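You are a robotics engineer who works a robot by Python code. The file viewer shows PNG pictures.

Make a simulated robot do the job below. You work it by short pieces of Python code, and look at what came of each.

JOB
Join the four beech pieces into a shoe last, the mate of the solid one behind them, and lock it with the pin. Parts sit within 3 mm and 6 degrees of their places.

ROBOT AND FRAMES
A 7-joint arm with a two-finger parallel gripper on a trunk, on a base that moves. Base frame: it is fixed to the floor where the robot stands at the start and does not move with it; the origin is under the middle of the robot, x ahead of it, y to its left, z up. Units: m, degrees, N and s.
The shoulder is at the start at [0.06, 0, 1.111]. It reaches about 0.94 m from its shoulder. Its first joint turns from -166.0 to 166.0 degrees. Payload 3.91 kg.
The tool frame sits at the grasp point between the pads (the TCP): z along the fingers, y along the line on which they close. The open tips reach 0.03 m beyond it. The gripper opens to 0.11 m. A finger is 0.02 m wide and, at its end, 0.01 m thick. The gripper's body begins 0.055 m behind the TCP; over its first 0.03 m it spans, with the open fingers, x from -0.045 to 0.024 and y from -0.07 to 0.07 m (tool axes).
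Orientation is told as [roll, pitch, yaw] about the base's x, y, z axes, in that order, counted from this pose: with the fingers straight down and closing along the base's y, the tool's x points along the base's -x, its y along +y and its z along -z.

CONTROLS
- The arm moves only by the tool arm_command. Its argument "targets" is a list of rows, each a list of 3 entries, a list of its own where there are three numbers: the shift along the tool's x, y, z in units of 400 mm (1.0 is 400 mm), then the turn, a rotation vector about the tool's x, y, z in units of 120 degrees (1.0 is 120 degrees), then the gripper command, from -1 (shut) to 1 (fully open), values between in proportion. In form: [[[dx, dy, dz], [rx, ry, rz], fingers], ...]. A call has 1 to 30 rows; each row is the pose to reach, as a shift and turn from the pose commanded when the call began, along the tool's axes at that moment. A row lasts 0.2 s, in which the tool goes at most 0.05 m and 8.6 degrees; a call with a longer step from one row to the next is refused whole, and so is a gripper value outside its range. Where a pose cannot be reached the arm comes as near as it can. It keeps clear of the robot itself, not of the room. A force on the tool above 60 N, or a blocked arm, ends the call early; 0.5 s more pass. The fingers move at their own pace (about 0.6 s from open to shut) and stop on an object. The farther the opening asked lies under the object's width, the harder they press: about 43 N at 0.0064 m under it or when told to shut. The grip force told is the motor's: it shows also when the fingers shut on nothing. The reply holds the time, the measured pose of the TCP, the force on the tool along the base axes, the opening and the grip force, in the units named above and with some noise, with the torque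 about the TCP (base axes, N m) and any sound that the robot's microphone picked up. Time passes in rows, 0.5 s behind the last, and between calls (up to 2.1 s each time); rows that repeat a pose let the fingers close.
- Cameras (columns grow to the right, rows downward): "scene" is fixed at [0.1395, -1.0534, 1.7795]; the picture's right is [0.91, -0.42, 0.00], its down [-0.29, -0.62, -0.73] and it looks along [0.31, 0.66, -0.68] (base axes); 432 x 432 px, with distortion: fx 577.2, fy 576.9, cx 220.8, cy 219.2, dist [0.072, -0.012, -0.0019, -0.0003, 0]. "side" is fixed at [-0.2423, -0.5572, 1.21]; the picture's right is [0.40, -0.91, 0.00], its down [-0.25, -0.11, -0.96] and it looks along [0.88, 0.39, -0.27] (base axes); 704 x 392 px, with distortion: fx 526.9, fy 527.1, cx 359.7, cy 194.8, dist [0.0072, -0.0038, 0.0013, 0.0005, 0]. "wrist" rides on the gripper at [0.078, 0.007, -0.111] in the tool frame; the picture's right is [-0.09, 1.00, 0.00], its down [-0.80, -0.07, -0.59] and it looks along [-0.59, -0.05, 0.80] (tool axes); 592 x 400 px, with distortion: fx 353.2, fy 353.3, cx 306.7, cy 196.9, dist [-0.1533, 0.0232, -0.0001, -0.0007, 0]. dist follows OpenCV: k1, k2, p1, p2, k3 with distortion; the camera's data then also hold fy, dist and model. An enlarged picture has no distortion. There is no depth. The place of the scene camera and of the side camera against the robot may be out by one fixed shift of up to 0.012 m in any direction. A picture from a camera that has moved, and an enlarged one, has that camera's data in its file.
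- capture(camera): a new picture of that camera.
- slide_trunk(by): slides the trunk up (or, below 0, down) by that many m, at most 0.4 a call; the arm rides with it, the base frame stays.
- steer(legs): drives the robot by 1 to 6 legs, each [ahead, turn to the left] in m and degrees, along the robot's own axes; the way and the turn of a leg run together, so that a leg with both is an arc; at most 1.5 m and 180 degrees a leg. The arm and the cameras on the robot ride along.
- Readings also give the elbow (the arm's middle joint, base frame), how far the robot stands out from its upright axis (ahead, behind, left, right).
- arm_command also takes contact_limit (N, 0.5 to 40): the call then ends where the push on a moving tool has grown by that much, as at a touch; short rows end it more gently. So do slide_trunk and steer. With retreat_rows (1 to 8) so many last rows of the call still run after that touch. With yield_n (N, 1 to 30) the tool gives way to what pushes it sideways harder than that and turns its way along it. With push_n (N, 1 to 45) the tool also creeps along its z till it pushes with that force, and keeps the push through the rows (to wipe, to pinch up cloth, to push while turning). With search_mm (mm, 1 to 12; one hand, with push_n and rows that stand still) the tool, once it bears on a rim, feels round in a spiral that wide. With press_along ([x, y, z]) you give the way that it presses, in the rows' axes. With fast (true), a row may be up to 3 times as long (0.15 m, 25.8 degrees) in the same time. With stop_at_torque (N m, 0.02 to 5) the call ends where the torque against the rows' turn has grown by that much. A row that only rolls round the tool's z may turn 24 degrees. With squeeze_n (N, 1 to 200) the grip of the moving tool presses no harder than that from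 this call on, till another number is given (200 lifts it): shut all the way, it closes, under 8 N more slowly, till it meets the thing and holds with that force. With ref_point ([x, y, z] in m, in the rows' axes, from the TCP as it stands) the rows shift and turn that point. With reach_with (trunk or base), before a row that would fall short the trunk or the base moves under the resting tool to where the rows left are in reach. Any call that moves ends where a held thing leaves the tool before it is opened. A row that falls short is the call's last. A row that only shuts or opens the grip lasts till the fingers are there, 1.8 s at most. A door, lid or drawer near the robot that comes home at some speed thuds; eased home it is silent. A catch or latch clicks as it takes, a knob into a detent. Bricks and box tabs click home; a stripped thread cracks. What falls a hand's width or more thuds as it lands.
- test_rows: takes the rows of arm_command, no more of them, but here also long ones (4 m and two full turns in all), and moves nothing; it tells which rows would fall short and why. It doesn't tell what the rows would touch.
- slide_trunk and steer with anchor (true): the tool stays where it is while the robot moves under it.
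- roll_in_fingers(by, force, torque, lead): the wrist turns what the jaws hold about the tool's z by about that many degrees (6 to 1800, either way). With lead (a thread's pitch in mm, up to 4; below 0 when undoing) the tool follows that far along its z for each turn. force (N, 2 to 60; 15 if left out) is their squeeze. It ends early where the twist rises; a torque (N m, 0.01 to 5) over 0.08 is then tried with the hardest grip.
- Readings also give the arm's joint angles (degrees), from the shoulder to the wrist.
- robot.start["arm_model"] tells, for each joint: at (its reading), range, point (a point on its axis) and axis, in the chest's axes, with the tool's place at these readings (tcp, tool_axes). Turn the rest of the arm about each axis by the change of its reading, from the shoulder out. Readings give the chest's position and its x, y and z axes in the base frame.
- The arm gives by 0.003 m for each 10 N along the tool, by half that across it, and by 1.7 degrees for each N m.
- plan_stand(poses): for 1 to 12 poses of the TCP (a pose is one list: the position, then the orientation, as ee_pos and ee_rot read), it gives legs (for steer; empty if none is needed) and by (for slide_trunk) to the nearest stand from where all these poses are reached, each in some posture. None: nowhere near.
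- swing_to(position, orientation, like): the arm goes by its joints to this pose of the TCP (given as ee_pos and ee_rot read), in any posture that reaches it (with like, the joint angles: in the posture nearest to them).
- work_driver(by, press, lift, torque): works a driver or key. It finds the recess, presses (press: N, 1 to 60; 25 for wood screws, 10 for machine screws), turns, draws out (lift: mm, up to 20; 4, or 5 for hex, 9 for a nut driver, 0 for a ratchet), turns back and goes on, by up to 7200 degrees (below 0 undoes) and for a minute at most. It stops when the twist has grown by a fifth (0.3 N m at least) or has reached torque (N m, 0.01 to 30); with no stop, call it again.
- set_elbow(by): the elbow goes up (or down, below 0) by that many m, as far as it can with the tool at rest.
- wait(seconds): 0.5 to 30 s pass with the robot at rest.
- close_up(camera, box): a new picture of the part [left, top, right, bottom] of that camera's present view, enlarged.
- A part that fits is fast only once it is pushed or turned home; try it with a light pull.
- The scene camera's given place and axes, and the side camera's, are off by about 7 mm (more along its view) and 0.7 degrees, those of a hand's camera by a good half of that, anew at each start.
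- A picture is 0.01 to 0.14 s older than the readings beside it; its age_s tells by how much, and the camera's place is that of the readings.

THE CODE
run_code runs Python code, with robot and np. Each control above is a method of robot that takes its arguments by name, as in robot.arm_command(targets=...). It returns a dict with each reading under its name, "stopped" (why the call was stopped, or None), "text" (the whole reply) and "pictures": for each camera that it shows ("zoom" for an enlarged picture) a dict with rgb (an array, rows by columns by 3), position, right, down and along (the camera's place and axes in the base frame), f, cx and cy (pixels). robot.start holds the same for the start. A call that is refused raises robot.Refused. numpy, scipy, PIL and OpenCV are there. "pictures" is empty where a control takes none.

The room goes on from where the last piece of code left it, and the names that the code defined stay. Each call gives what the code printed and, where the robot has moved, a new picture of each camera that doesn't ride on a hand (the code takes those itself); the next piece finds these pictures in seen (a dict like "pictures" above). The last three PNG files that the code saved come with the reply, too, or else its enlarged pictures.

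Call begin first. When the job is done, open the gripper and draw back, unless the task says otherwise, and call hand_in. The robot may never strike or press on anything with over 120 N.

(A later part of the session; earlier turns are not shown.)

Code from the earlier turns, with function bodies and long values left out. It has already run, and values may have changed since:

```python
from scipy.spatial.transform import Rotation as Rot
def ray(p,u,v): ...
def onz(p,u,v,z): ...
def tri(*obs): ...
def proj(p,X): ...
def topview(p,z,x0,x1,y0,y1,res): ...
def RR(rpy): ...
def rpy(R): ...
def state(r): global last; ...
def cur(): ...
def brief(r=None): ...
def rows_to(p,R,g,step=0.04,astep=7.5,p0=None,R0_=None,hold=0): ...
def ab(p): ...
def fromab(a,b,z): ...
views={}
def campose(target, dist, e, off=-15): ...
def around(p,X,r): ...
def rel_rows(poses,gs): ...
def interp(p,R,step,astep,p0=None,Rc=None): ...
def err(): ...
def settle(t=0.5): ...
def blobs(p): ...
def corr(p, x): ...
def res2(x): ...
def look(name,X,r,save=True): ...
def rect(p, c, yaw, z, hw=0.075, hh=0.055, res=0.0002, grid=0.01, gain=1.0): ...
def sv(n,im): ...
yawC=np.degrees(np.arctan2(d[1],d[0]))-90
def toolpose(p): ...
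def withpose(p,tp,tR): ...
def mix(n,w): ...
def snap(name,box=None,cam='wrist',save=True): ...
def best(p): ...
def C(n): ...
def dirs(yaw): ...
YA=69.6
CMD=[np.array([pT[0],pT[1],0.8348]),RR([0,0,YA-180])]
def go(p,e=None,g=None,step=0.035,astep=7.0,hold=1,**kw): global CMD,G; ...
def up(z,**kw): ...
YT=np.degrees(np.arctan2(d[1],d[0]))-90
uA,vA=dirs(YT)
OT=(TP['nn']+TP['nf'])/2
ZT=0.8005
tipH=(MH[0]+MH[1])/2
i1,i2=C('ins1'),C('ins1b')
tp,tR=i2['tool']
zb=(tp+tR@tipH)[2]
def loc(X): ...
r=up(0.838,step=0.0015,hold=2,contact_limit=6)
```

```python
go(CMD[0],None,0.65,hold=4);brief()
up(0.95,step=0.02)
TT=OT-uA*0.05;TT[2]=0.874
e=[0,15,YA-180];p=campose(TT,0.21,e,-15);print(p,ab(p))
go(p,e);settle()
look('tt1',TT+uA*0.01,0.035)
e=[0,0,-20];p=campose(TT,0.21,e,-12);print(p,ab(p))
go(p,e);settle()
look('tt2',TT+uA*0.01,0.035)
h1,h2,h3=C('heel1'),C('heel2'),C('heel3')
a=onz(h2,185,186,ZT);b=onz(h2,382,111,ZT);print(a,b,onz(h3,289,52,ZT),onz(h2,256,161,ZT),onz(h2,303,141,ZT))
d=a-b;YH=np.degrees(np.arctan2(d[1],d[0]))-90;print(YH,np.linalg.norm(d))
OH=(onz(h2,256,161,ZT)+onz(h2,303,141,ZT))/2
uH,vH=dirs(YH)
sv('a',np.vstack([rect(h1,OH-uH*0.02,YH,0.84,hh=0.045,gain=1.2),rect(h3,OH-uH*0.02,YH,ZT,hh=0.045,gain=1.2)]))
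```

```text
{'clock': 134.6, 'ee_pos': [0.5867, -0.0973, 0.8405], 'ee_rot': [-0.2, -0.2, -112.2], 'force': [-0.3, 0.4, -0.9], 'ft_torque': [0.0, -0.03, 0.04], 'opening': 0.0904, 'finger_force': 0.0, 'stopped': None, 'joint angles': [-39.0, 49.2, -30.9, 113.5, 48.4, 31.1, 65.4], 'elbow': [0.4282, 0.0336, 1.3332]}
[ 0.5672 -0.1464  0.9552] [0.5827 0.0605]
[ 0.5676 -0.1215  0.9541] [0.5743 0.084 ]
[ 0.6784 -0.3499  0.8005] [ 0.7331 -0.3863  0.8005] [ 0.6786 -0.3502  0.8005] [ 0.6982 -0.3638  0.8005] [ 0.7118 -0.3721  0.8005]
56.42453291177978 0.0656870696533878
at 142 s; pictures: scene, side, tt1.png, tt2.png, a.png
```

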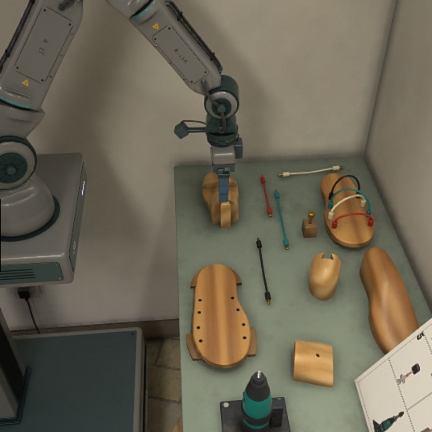

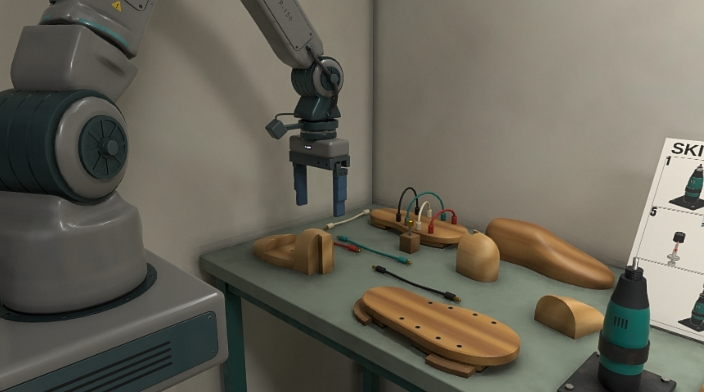

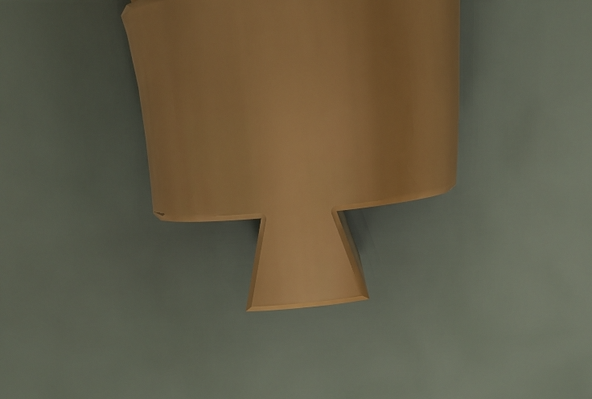

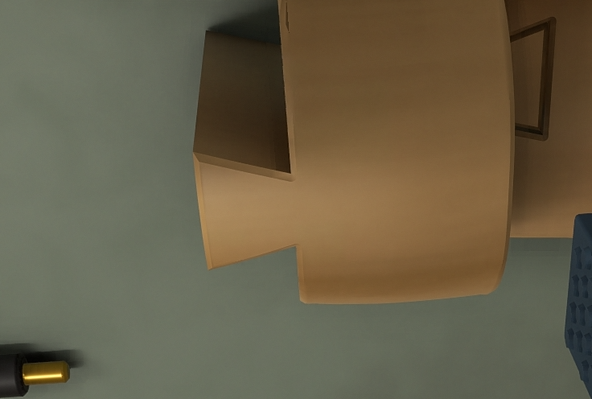

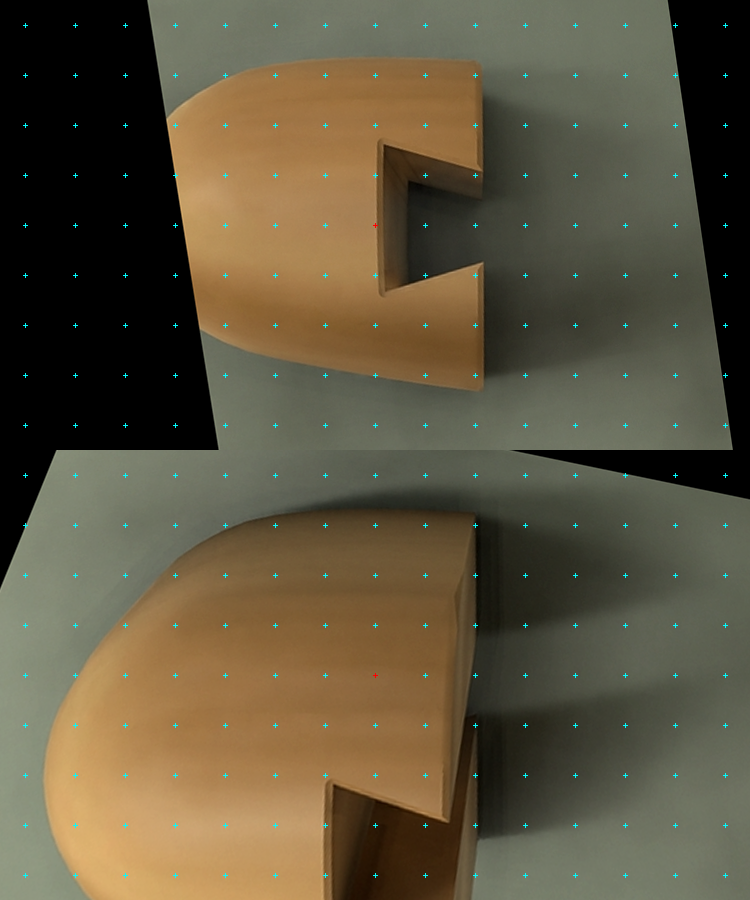

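```python
q1,q2=C('tt1'),C('tt2')
TG={'tn':tri((q1,247,311),(q2,193,153)),'tf':tri((q1,369,298),(q2,209,269)),'nn':tri((q1,261,219),(q2,290,173)),'nf':tri((q1,337,211),(q2,297,248))}
for k,(X,r_) in TG.items(): print(k,X,loc(X),np.round(np.array(r_)*1000,2))
print(loc(onz(q2,206,31,ZT)))
gH=OH-uH*0.017+vH*0.0006;print(gH,ab(gH))
psiH=YH-3.5-180
up(0.98)
go([gH[0],gH[1],0.98],[0,0,-70])
go([gH[0],gH[1],0.935],[0,0,psiH],g=0.6);settle();brief();print(err())
z=C(look('heel4',OH+[0,0,0.03],0.045,save=False));snap('heel4_f')
sv('a',rect(z,OH,YH,ZT,gain=1.3))
```

```text
tn [ 0.562  -0.1281  0.8736] [-57.71  11.68] [0.22 0.22]
tf [ 0.5844 -0.1362  0.8722] [-57.47 -12.16] [0.27 0.27]
nn [ 0.5723 -0.1138  0.8751] [-40.74   7.06] [0.23 0.23]
nf [ 0.5858 -0.1185  0.8761] [-40.44  -7.24] [0.29 0.29]
[-57.23  12.05]
[ 0.6951 -0.3818  0.8005] [ 0.7846 -0.1156]
{'clock': 147.6, 'ee_pos': [0.6946, -0.3823, 0.9359], 'ee_rot': [-0.1, 0.0, -126.9], 'force': [-0.8, -0.9, -0.5], 'ft_torque': [0.02, 0.02, 0.0], 'opening': 0.0878, 'finger_force': 0.1, 'stopped': None, 'joint angles': [-9.5, 62.6, -40.8, 65.0, 39.6, 65.7, 75.4], 'elbow': [0.4693, -0.1402, 1.2581]}
(array([-0.5, -0.5,  0.9]), array([0.06, 0.08, 0.18]))
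at 148 s; pictures: scene, side, heel4_f.png, a.png
```

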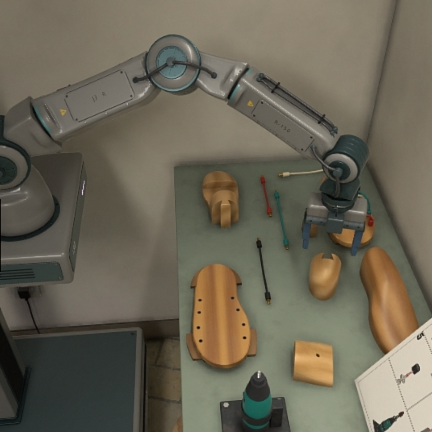

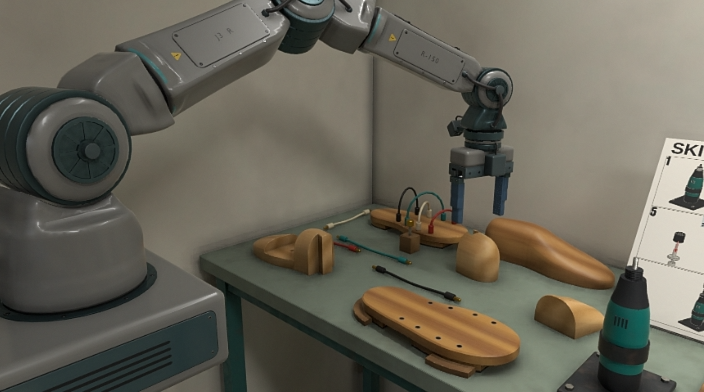

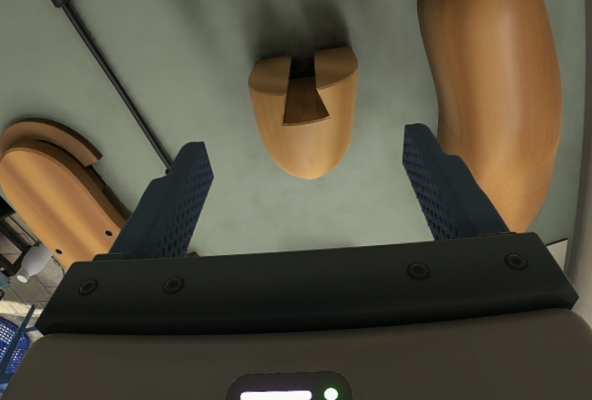

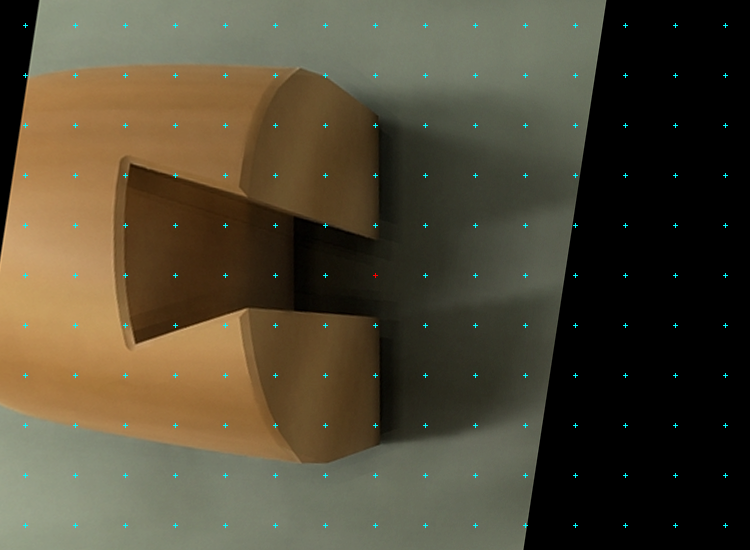

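```python
go([gH[0]+0.0006,gH[1]+0.0002,0.885],step=0.02)
r=up(0.841,contact_limit=4);brief()
go(CMD[0],None,0.36,hold=2)
go(CMD[0],None,-1,hold=7,squeeze_n=35);brief()
look('heel5',np.array([OH[0],OH[1],0.815]),0.033);snap('heel5_f')
up(0.875,step=0.01,hold=3);brief()
snap('heel6',views['heel5']['box'])
```

```text
{'clock': 151.0, 'ee_pos': [0.696, -0.3805, 0.8419], 'ee_rot': [-0.1, 0.1, -126.9], 'force': [-0.1, 0.0, -0.1], 'ft_torque': [-0.01, 0.02, -0.01], 'opening': 0.0878, 'finger_force': 0.1, 'stopped': None, 'joint angles': [-8.3, 71.2, -38.6, 63.8, 43.8, 58.8, 73.8], 'elbow': [0.4874, -0.1477, 1.2037]}
{'clock': 154.6, 'ee_pos': [0.6971, -0.3822, 0.842], 'ee_rot': [-0.2, 0.0, -127.1], 'force': [0.4, -0.9, 0.6], 'ft_torque': [0.05, -0.03, 0.03], 'opening': 0.0637, 'finger_force': 34.4, 'stopped': None, 'joint angles': [-8.3, 71.2, -38.6, 63.7, 43.9, 58.8, 74.2], 'elbow': [0.4874, -0.1477, 1.2037]}
{'clock': 156.1, 'ee_pos': [0.6951, -0.3818, 0.8761], 'ee_rot': [-0.1, 0.0, -127.1], 'force': [0.6, -0.5, -1.7], 'ft_torque': [0.05, 0.0, 0.0], 'opening': 0.0637, 'finger_force': 34.5, 'stopped': None, 'joint angles': [-8.9, 67.8, -39.5, 65.0, 42.5, 60.9, 74.4], 'elbow': [0.4837, -0.1425, 1.2314]}
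at 156 s; pictures: scene, side, heel5.png, heel5_f.png, heel6.png
```

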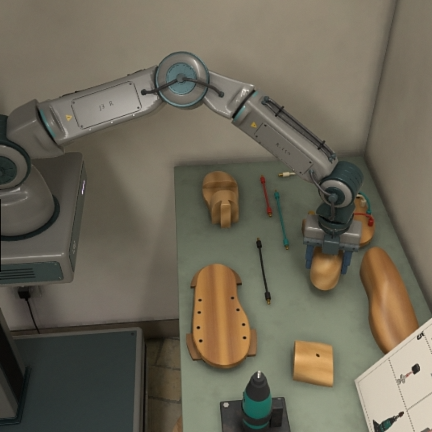

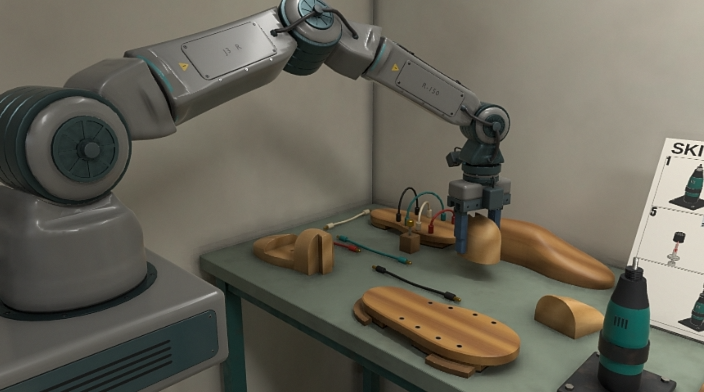

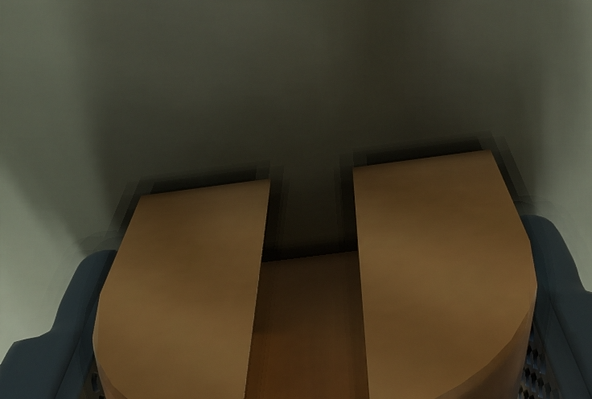

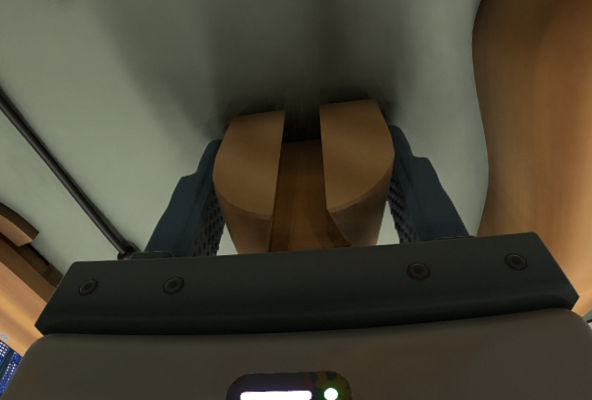

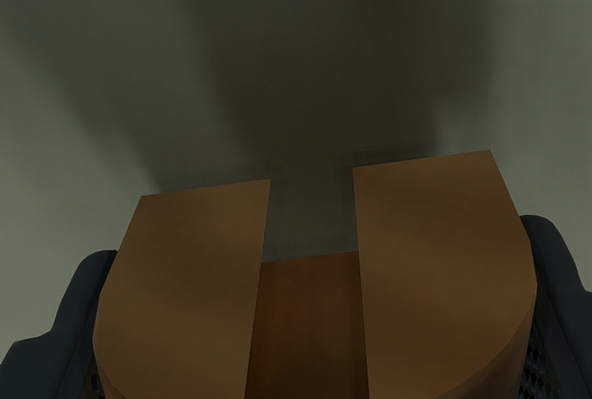

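```python
h5=C('heel5');tp,tR=h5['tool'];print(tp,rpy(tR))
pts=[onz(h5,*uv,ZT) for uv in [(141,196),(490,150),(270,179),(353,168),(262,263),(358,251)]]
print(np.array(pts));d=pts[0]-pts[1];yh=np.degrees(np.arctan2(d[1],d[0]))-90;print(yh,np.linalg.norm(d),np.linalg.norm(pts[2]-pts[3]),np.dot(pts[2]-pts[4],dirs(yh)[0]))
HH=[tR.T@(p-tp) for p in pts];neckH=(HH[2]+HH[3])/2
Rh=Rot.from_euler('z',YT+0.1-yh,degrees=True).as_matrix()@tR
tgt=OT+uA*(-0.0406-0.0006)+vA*(-0.0001);tgt[2]=0.883
pH=tgt-Rh@neckH;print(pH,rpy(Rh))
up(0.96,step=0.02)
go([pH[0],pH[1],0.96],Rh,step=0.025)
up(pH[2]+0.008,step=0.01)
up(pH[2],step=0.003,hold=2,contact_limit=3);settle();brief();print(err())
look('ins4',tgt,0.028);look('ins4b',tgt-uA*0.005,0.014)
snap('s',[290,180,380,270],cam='side')
```

```text
[ 0.6966 -0.3818  0.8416] [  -0.12      0.0592 -127.0907]
[[ 0.6797 -0.3502  0.8005]
 [ 0.7344 -0.3877  0.8005]
 [ 0.7003 -0.3644  0.8005]
 [ 0.7134 -0.3733  0.8005]
 [ 0.6867 -0.376   0.8005]
 [ 0.7028 -0.3869  0.8005]]
55.55662939246008 0.06625773031213299 0.015766888590485677 0.01726173309695902
[ 0.572  -0.1318  0.9241] [  -0.12      0.0592 -112.9389]
{'clock': 163.3, 'ee_pos': [0.5709, -0.1327, 0.9249], 'ee_rot': [-0.1, 0.2, -113.1], 'force': [-0.6, 0.6, -1.4], 'ft_torque': [0.02, 0.02, 0.01], 'opening': 0.0637, 'finger_force': 34.4, 'stopped': None, 'joint angles': [-41.2, 39.4, -39.6, 116.5, 40.6, 38.6, 67.3], 'elbow': [0.386, 0.0237, 1.3851]}
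(array([-1.1, -0.9,  0.8]), array([ 0.12, -0.07, -0.16]))
at 163 s; pictures: scene, side, ins4.png, ins4b.png, s.png
```

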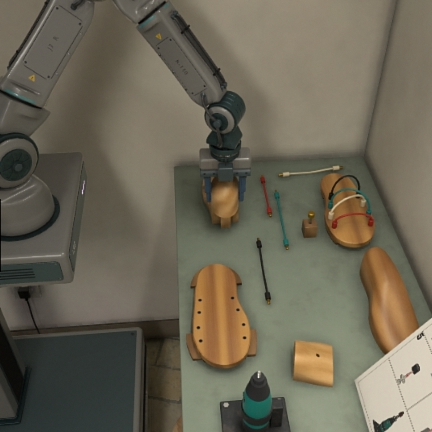

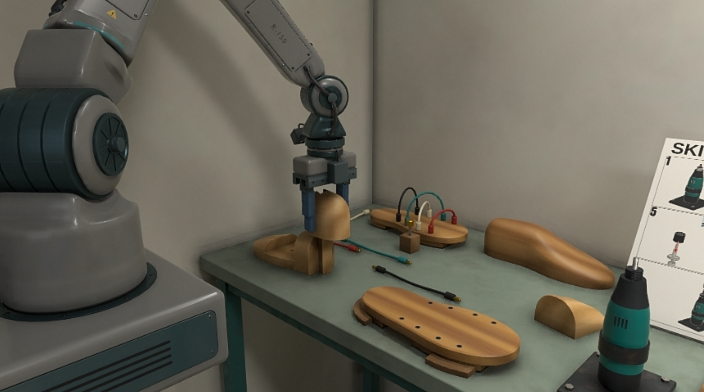

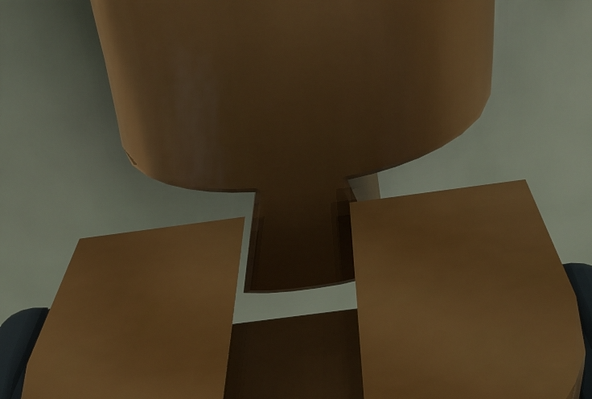

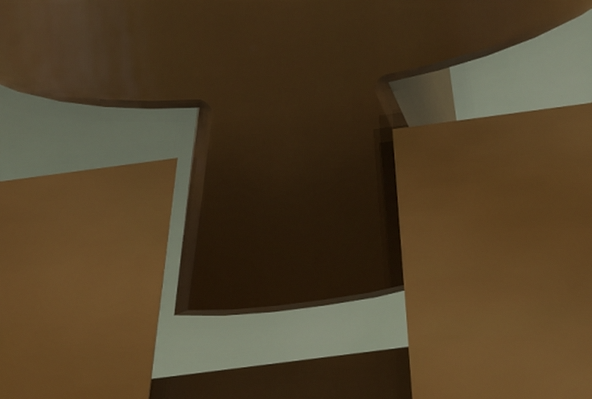

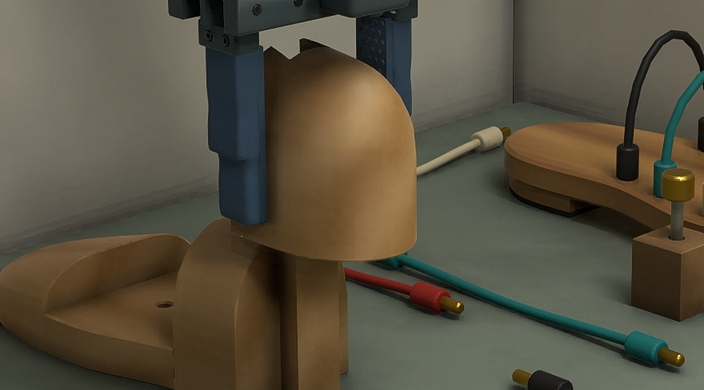

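```python
i1,i2=C('ins4'),C('ins4b');tp,tR=i2['tool']
zb=(tp+tR@neckH)[2];print(zb)
print('tongue neck',loc(onz(i2,199,108,0.8757)),loc(onz(i2,387,82,0.8766)),'tip',loc(onz(i2,175,315,0.8738)))
print('heel neck',loc(onz(i2,177,158,zb)),loc(onz(i2,393,128,zb)),'root',loc(onz(i2,151,379,zb)),loc(onz(i2,408,347,zb)))
print('heel corners',loc(onz(i1,80,239,zb)),loc(onz(i1,526,180,zb)))
print('mid bottom far neck..',loc(onz(i2,451,67,ZT)))
```

```text
0.8836605802749993
tongue neck [-40.76   6.64] [-40.34  -7.49] tip [-58.11  11.58]
heel neck [-41.21   7.99] [-41.09  -7.65] root [-58.44  13.  ] [-58.42  -6.79]
heel corners [-41.31  33.  ] [-41.24 -33.29]
mid bottom far neck.. [-68.26 -13.23]
at 163 s; pictures: none, as the robot has not moved
```

```python
go(CMD[0]-vA*0.00055-uA*0.0001+[0,0,-0.002],step=0.001,hold=2)
look('ins5',tgt-uA*0.005,0.014)
go(CMD[0]+[0,0,-0.014],step=0.001,hold=2,contact_limit=4);brief()
snap('ins6',views['ins4']['box'])
```

```text
{'clock': 168.0, 'ee_pos': [0.5729, -0.1313, 0.9077], 'ee_rot': [-0.1, 0.1, -113.1], 'force': [-0.7, -0.5, -1.8], 'ft_torque': [-0.01, 0.0, 0.02], 'opening': 0.0637, 'finger_force': 34.3, 'stopped': None, 'joint angles': [-39.7, 41.2, -37.8, 116.2, 42.2, 37.0, 66.1], 'elbow': [0.3983, 0.0228, 1.3776]}
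at 168 s; pictures: scene, side, ins5.png, ins6.png
```

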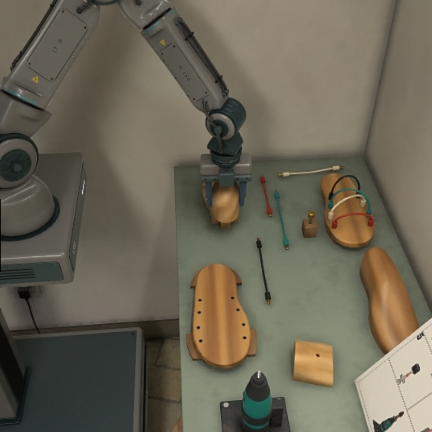

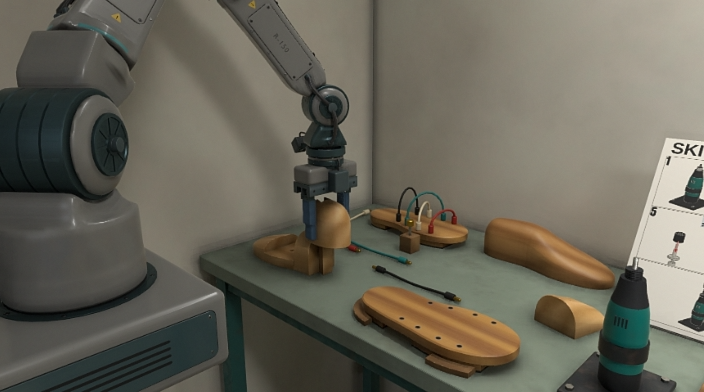

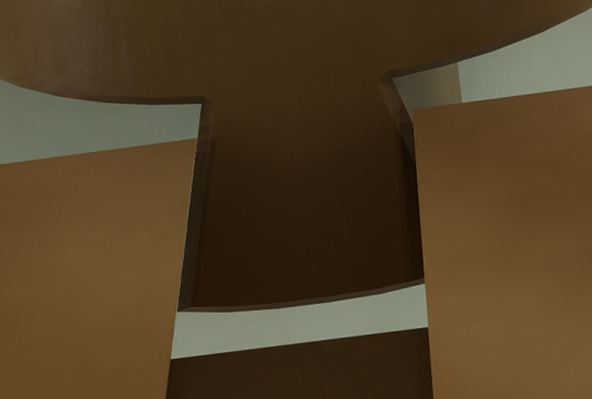

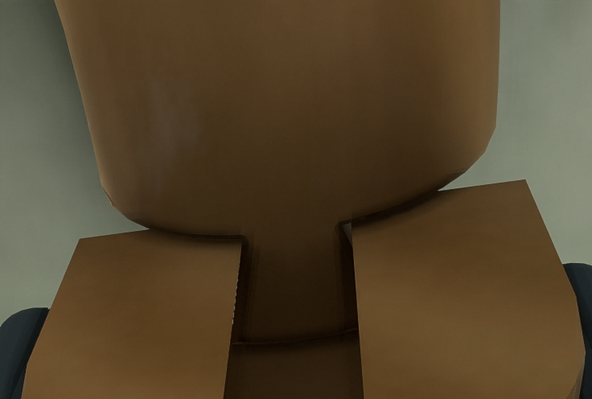

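```python
r=up(0.875,step=0.002,hold=2,contact_limit=5);brief()
if not r['stopped']:
    r=up(0.850,step=0.002,hold=2,contact_limit=5);brief()
if not r['stopped']:
    r=up(0.838,step=0.001,hold=2,contact_limit=6);brief()
print(CMD[0])
snap('ins7_f')
snap('s',[270,200,370,290],cam='side')
```

```text
{'clock': 172.0, 'ee_pos': [0.5737, -0.1319, 0.8775], 'ee_rot': [-0.1, 0.2, -113.1], 'force': [-0.9, -0.2, -1.5], 'ft_torque': [0.04, -0.01, -0.01], 'opening': 0.0637, 'finger_force': 34.1, 'stopped': None, 'joint angles': [-36.8, 44.6, -33.9, 116.1, 45.6, 33.4, 63.4], 'elbow': [0.4162, 0.0127, 1.3601]}
{'clock': 175.2, 'ee_pos': [0.573, -0.1323, 0.8497], 'ee_rot': [-0.1, 0.2, -113.1], 'force': [0.2, -0.4, -1.6], 'ft_torque': [0.03, 0.02, -0.01], 'opening': 0.0637, 'finger_force': 34.4, 'stopped': None, 'joint angles': [-34.6, 47.2, -30.9, 115.7, 48.1, 30.5, 61.2], 'elbow': [0.4268, 0.0061, 1.3424]}
STOP stopped in row 14: the force on the tool changed by as much as was asked; the commanded pose now lies on the row's line, as far along as the tool got
{'clock': 178.6, 'ee_pos': [0.572, -0.1311, 0.8417], 'ee_rot': [-0.1, 0.2, -113.1], 'force': [0.0, 0.4, 0.4], 'ft_torque': [0.04, -0.01, 0.0], 'opening': 0.0637, 'finger_force': 34.4, 'stopped': "stopped in row 14: the force on the tool changed by as much as was asked; the commanded pose now lies on the row's line, as far along as the tool got", 'joint angles': [-33.7, 48.2, -29.7, 115.5, 49.0, 29.5, 60.5], 'elbow': [0.4329, 0.0034, 1.3384]}
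[ 0.5725 -0.1321  0.8417]
at 179 s; pictures: scene, side, ins7_f.png, s.png
```

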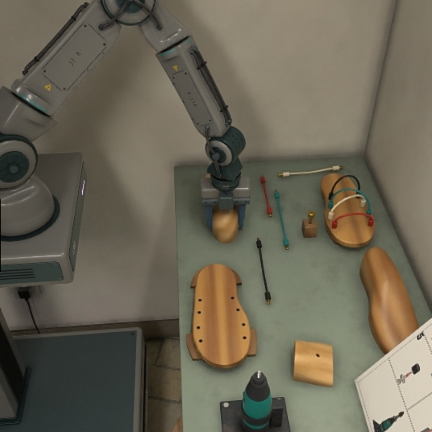

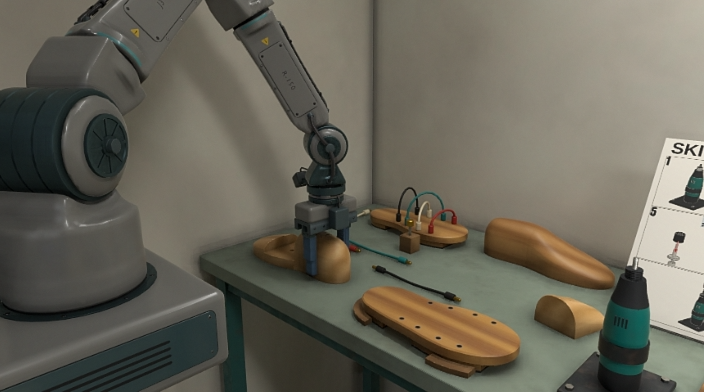

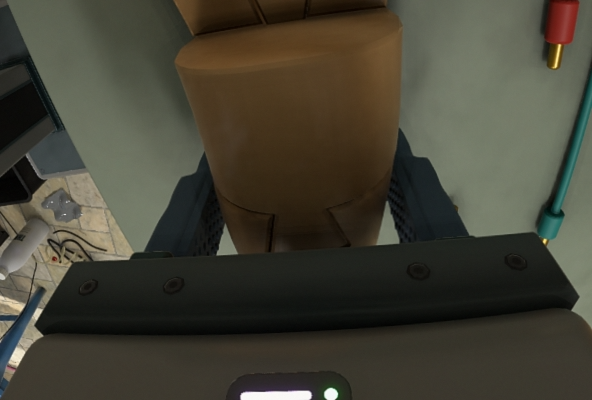

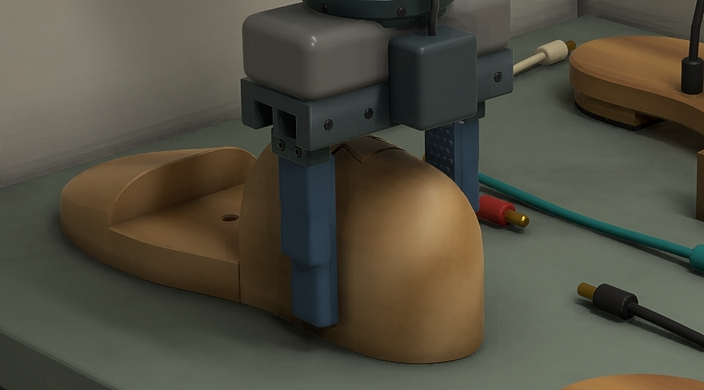

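```python
go(CMD[0],None,0.6,hold=4);brief()
up(0.95,step=0.02)
GP=OT+uA*0.037;GP[2]=0.8205
e=[0,20,YA-180];p=campose(GP,0.27,e,-15);print(p,ab(p))
go(p,e);settle();brief()
z=C(look('gap1',GP,0.05,save=False))
sv('a',rect(z,OT+uA*0.04,YT,0.8205,gain=1.3))
e=[0,0,-20];p=campose(GP,0.26,e,-12);print(p,ab(p))
go(p,e);settle();brief()
z=C(look('gap2',GP,0.05,save=False))
sv('b',rect(z,OT+uA*0.04,YT,0.8205,gain=1.3))
```

```text
{'clock': 179.9, 'ee_pos': [0.5721, -0.131, 0.8416], 'ee_rot': [-0.1, 0.2, -113.1], 'force': [0.4, 0.1, 0.3], 'ft_torque': [0.03, -0.01, 0.04], 'opening': 0.0878, 'finger_force': 0.0, 'stopped': None, 'joint angles': [-33.7, 48.3, -29.7, 115.5, 49.0, 29.5, 60.5], 'elbow': [0.4329, 0.0034, 1.3384]}
[ 0.5974 -0.0707  0.9593] [0.5845 0.142 ]
{'clock': 183.3, 'ee_pos': [0.5978, -0.0703, 0.959], 'ee_rot': [0.1, 19.8, -110.4], 'force': [0.3, 0.6, -0.1], 'ft_torque': [-0.04, 0.0, -0.03], 'opening': 0.0878, 'finger_force': 0.2, 'stopped': None, 'joint angles': [-31.3, 33.0, -27.4, 115.8, 52.8, 44.7, 56.1], 'elbow': [0.3669, -0.0211, 1.411]}
[ 0.5791 -0.0312  0.9461] [0.5536 0.1726]
{'clock': 187.2, 'ee_pos': [0.5788, -0.0308, 0.9467], 'ee_rot': [0.0, -0.2, -19.8], 'force': [-0.2, -0.8, -0.4], 'ft_torque': [0.01, 0.0, -0.03], 'opening': 0.0878, 'finger_force': 0.1, 'stopped': None, 'joint angles': [-38.8, 31.4, -19.7, 116.3, 17.8, 35.0, 6.5], 'elbow': [0.3529, 0.011, 1.4154]}
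at 187 s; pictures: scene, side, a.png, b.png
```

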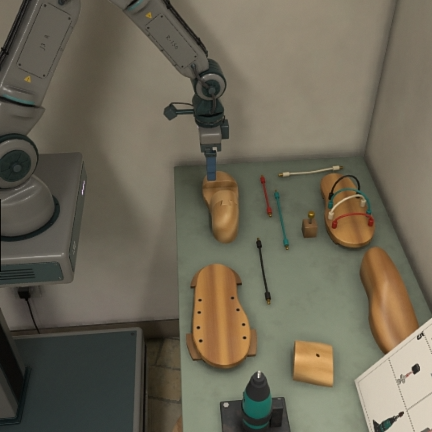

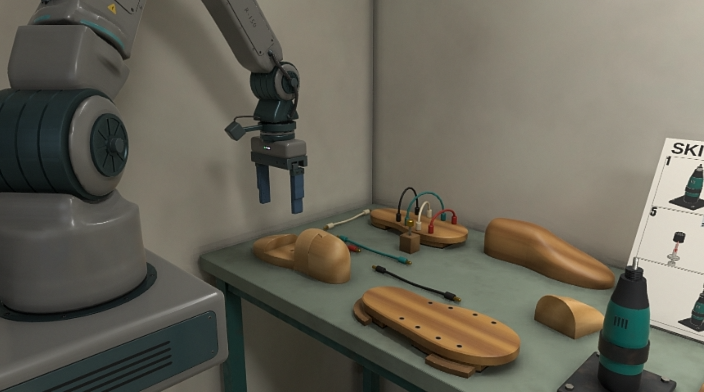

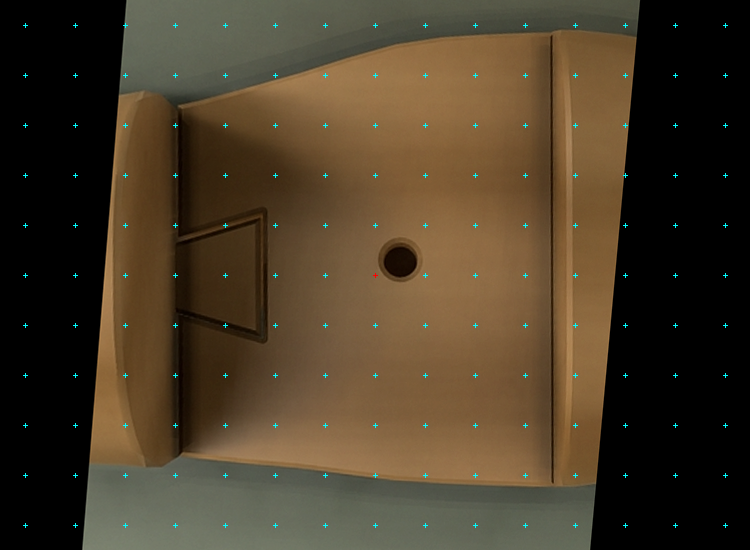

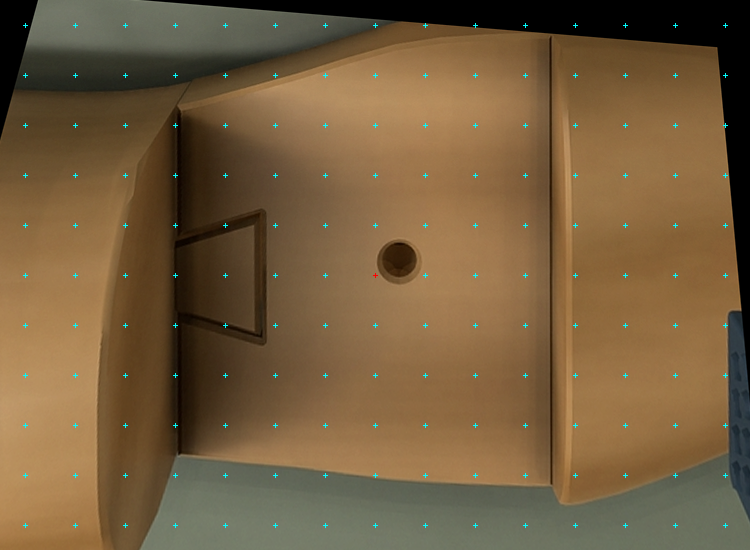

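```python
HOLE=OT+uA*0.0449+vA*0.0029;HOLE[2]=0.8205
print(tri((C('gap1'),*proj(C('gap1'),OT*[1,1,0]+uA*0.045+vA*0.0030+[0,0,.8205])[0]),(C('gap2'),*proj(C('gap2'),OT*[1,1,0]+uA*0.0448+vA*0.0028+[0,0,.8205])[0])))
uC,vC=dirs(yawC)
CH=np.array([0.5685,-0.5559,0.8339])
up(0.99)
go([0.56,-0.40,0.99],[0,0,yawC],g=1.0)
p=CH+uC*0.005
print(ab(p))
go([p[0],p[1],0.99]);up(0.92,step=0.02);settle();brief()
z=C(look('cap4',CH-uC*0.007-[0,0,0.015],0.05));snap('cap4_f')
sv('a',rect(z,CH,yawC,ZT,gain=1.2))
```

```text
(array([ 0.6059, -0.0349,  0.8209]), [9.733844879030902e-05, 9.733844879037369e-05])
[ 0.7315 -0.3239]
{'clock': 194.2, 'ee_pos': [0.5725, -0.5588, 0.9198], 'ee_rot': [0.1, 0.2, -31.7], 'force': [0.8, 0.5, 0.8], 'ft_torque': [0.0, 0.03, 0.01], 'opening': 0.1097, 'finger_force': 0.1, 'stopped': None, 'joint angles': [17.6, 63.3, -24.6, 58.0, 24.6, 63.4, -29.5], 'elbow': [0.4007, -0.2764, 1.2474]}
at 194 s; pictures: scene, side, cap4.png, cap4_f.png, a.png
```

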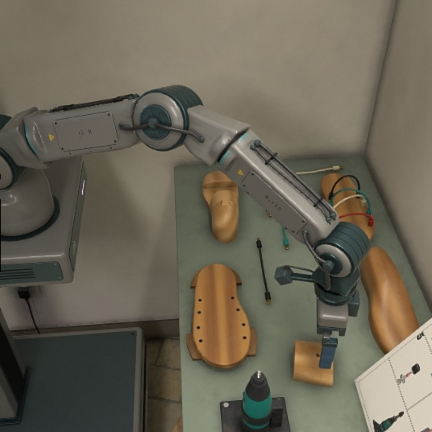

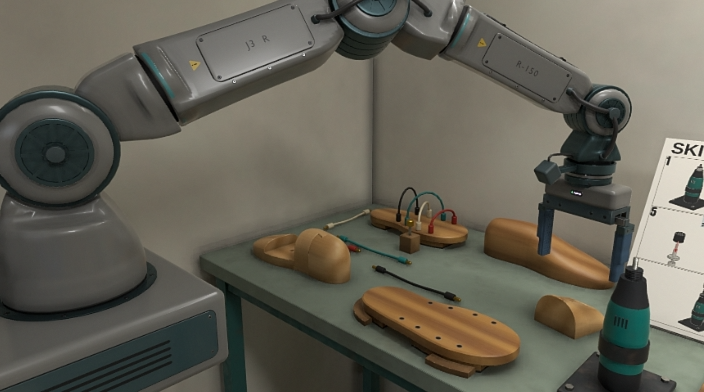

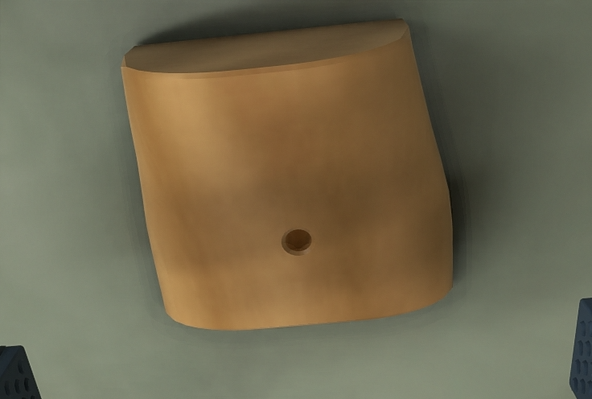

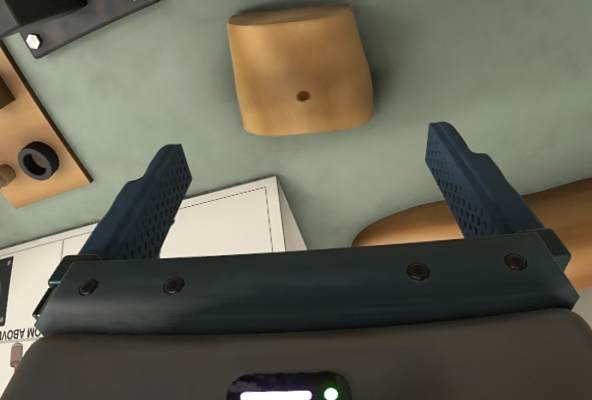

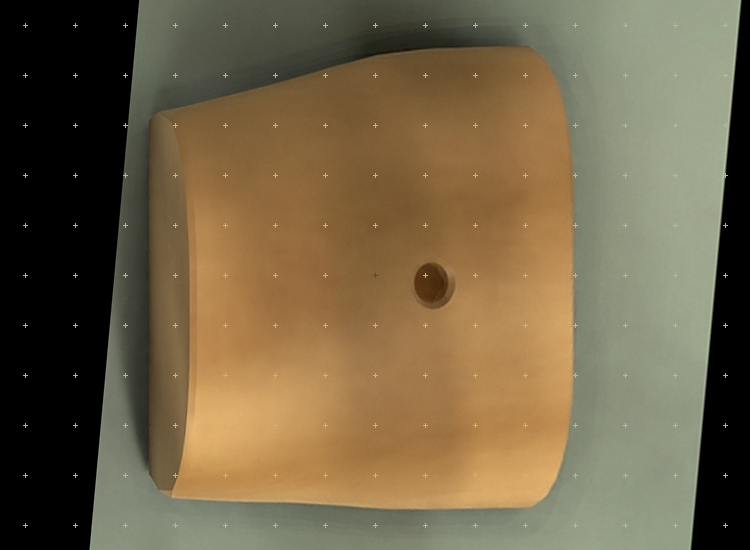

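```python
gC=CH+uC*0.009-vC*0.0005
go([gC[0],gC[1],0.87],[0,0,yawC+1.5],step=0.015)
r=up(0.845,contact_limit=3);brief()
r=up(0.832,step=0.002,hold=2,contact_limit=3);brief()
snap('s',[520,220,640,345],cam='side')
snap('s2',[275,300,375,400],cam='scene')
snap('cap5_f')
```

```text
{'clock': 197.1, 'ee_pos': [0.5747, -0.5605, 0.8428], 'ee_rot': [0.2, -0.3, -30.3], 'force': [0.4, -0.3, 0.1], 'ft_torque': [0.0, 0.02, 0.02], 'opening': 0.1097, 'finger_force': 0.2, 'stopped': None, 'joint angles': [18.9, 70.2, -22.2, 56.1, 25.2, 57.7, -30.9], 'elbow': [0.4101, -0.2937, 1.2083]}
{'clock': 199.0, 'ee_pos': [0.5767, -0.5612, 0.8313], 'ee_rot': [0.2, -0.3, -30.3], 'force': [0.3, 0.0, 0.4], 'ft_torque': [-0.03, -0.01, -0.02], 'opening': 0.1097, 'finger_force': 0.1, 'stopped': None, 'joint angles': [19.1, 71.5, -21.9, 55.4, 25.3, 56.9, -30.9], 'elbow': [0.4088, -0.2951, 1.197]}
at 199 s; pictures: scene, side, s.png, s2.png, cap5_f.png
```

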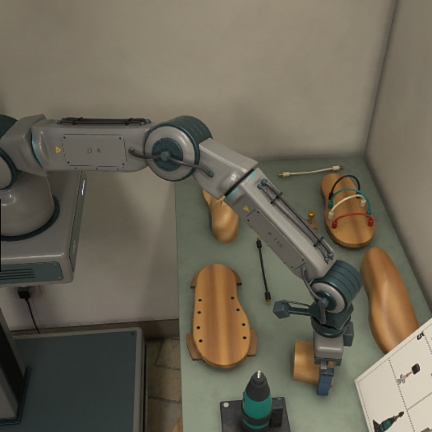

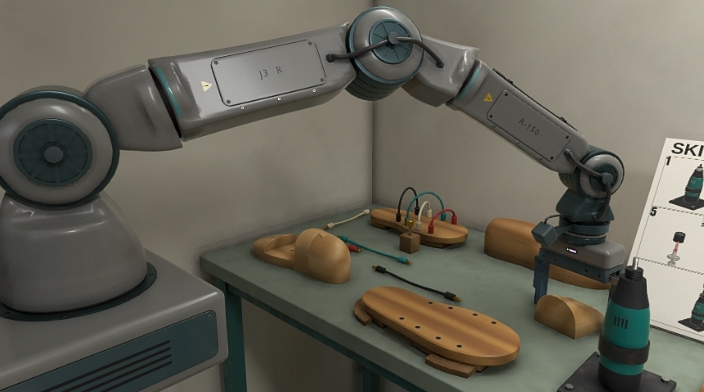

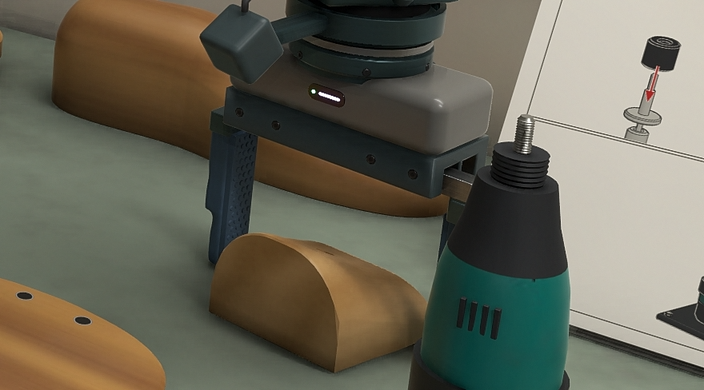

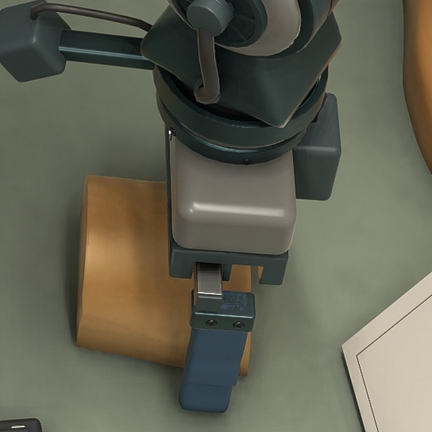

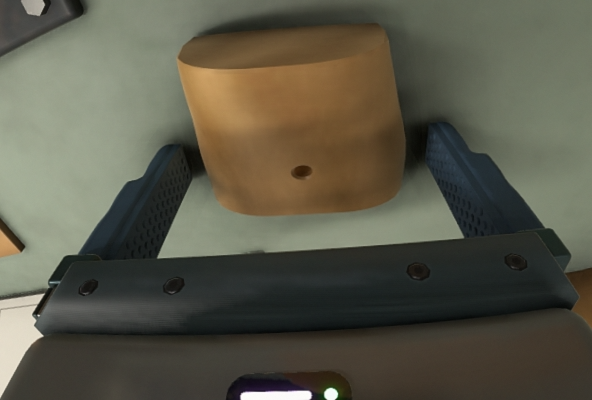

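```python
boxC=[150,10,460,220]
snap('cap5',boxC,save=False)
go(CMD[0],None,0.78,hold=2)
go(CMD[0],None,-1,hold=7,squeeze_n=30);brief()
snap('cap6',boxC)
up(0.845,step=0.004,hold=3);brief()
snap('cap7',boxC)
snap('s',[520,260,620,345],cam='side')
```

```text
{'clock': 202.2, 'ee_pos': [0.5764, -0.5621, 0.8302], 'ee_rot': [0.1, -0.4, -30.3], 'force': [-0.9, -0.2, -0.2], 'ft_torque': [-0.04, -0.03, -0.05], 'opening': 0.0893, 'finger_force': 25.4, 'stopped': None, 'joint angles': [19.1, 71.6, -21.9, 55.2, 25.3, 57.0, -30.8], 'elbow': [0.4102, -0.2954, 1.1991]}
{'clock': 203.7, 'ee_pos': [0.5758, -0.5607, 0.8435], 'ee_rot': [0.1, -0.4, -30.3], 'force': [-0.3, 0.4, -1.1], 'ft_torque': [0.03, -0.01, -0.02], 'opening': 0.0893, 'finger_force': 25.5, 'stopped': None, 'joint angles': [18.9, 70.1, -22.1, 56.0, 25.0, 57.6, -30.8], 'elbow': [0.4051, -0.2921, 1.2057]}
at 204 s; pictures: scene, side, cap6.png, cap7.png, s.png
```

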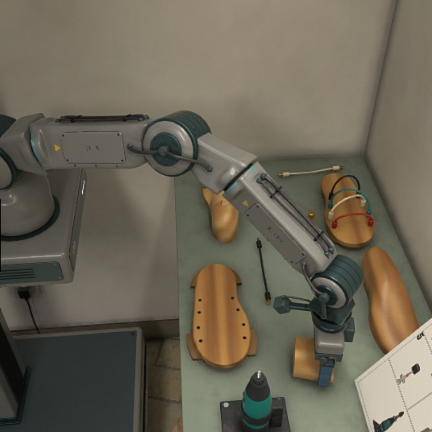

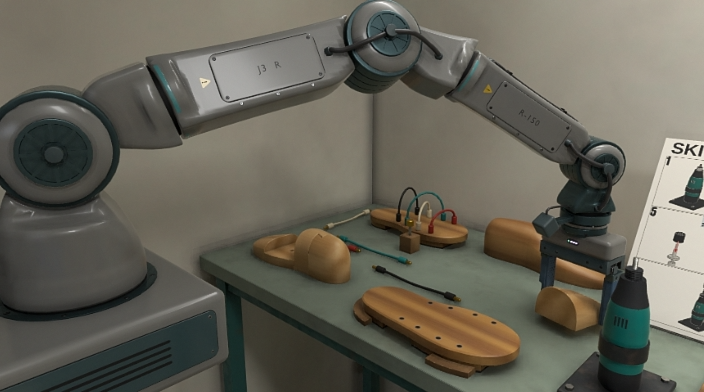

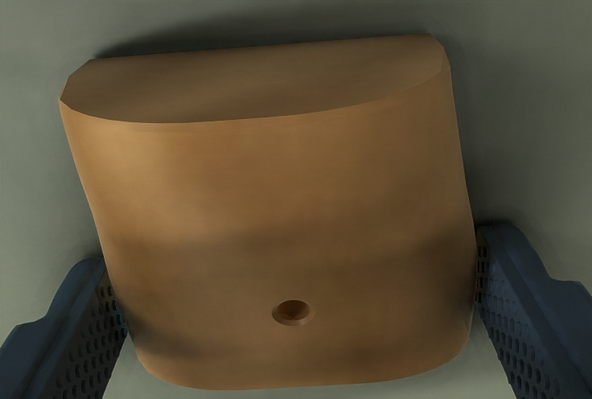

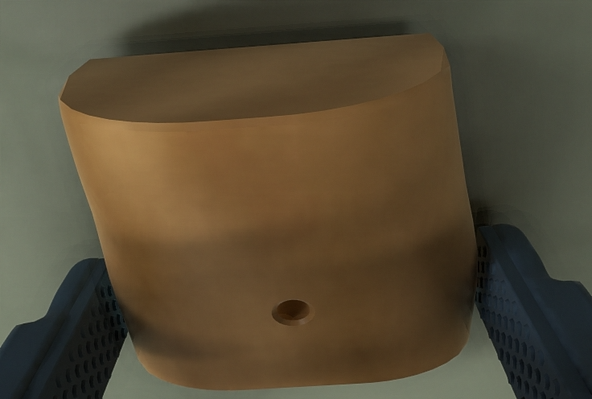

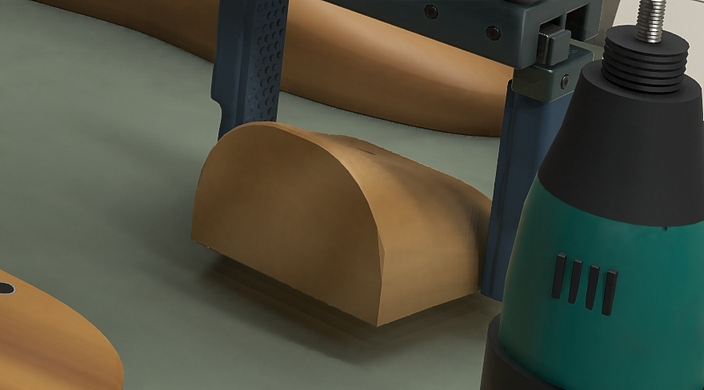

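```python
k6=C('cap6');tp,tR=k6['tool'];print(tp,rpy(tR))
pts=[onz(k6,429,34,ZT),onz(k6,90,60,ZT),onz(k6,293,313,0.8335)]
d=pts[0]-pts[1];yc=np.degrees(np.arctan2(d[1],d[0]))-90;print(np.array(pts),yc,np.linalg.norm(d))
u_,v_=dirs(yc);print('hole rel near corner',np.dot(pts[2]-pts[0],u_),np.dot(pts[2]-pts[0],v_))
KH=[tR.T@(p-tp) for p in pts];backH=(KH[0]+KH[1])/2
Rk=Rot.from_euler('z',YT-yc,degrees=True).as_matrix()@tR
tgt=OT+uA*0.0008+vA*(-0.001);tgt[2]=0.886
pK=tgt-Rk@backH;print(pK,rpy(Rk),loc(pK+Rk@KH[2]))
up(0.95,step=0.015)
go([0.59,-0.30,0.95],step=0.025)
go([pK[0],pK[1],0.95],Rk,step=0.025,astep=5)
up(pK[2],step=0.008,hold=2);settle();brief();print(err())
snap('cap8',boxC);snap('cap8_f');snap('s',[240,180,360,290],cam='side')
```

```text
[ 0.5764 -0.5618  0.8314] [  0.0802  -0.2271 -30.2943]
[[ 0.547  -0.5065  0.8005]
 [ 0.5098 -0.5671  0.8005]
 [ 0.5689 -0.5568  0.8335]] -31.545916650380924 0.07109155991556608
hole rel near corner 0.045003899358309285 -0.03140271099067402
[ 0.6095 -0.0258  0.9169] [ 0.0802 -0.2271 70.8601] [45.8   3.14]
{'clock': 214.9, 'ee_pos': [0.6097, -0.0257, 0.9168], 'ee_rot': [0.0, -0.2, 70.7], 'force': [0.1, 0.3, -2.0], 'ft_torque': [0.04, 0.0, -0.03], 'opening': 0.0893, 'finger_force': 25.4, 'stopped': None, 'joint angles': [-22.1, 36.5, 1.1, 110.4, -0.9, 33.0, -67.2], 'elbow': [0.3872, -0.04, 1.3927]}
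(array([ 0.2,  0.1, -0.1]), array([-0.05, -0.07, -0.16]))
at 215 s; pictures: scene, side, cap8.png, cap8_f.png, s.png
```

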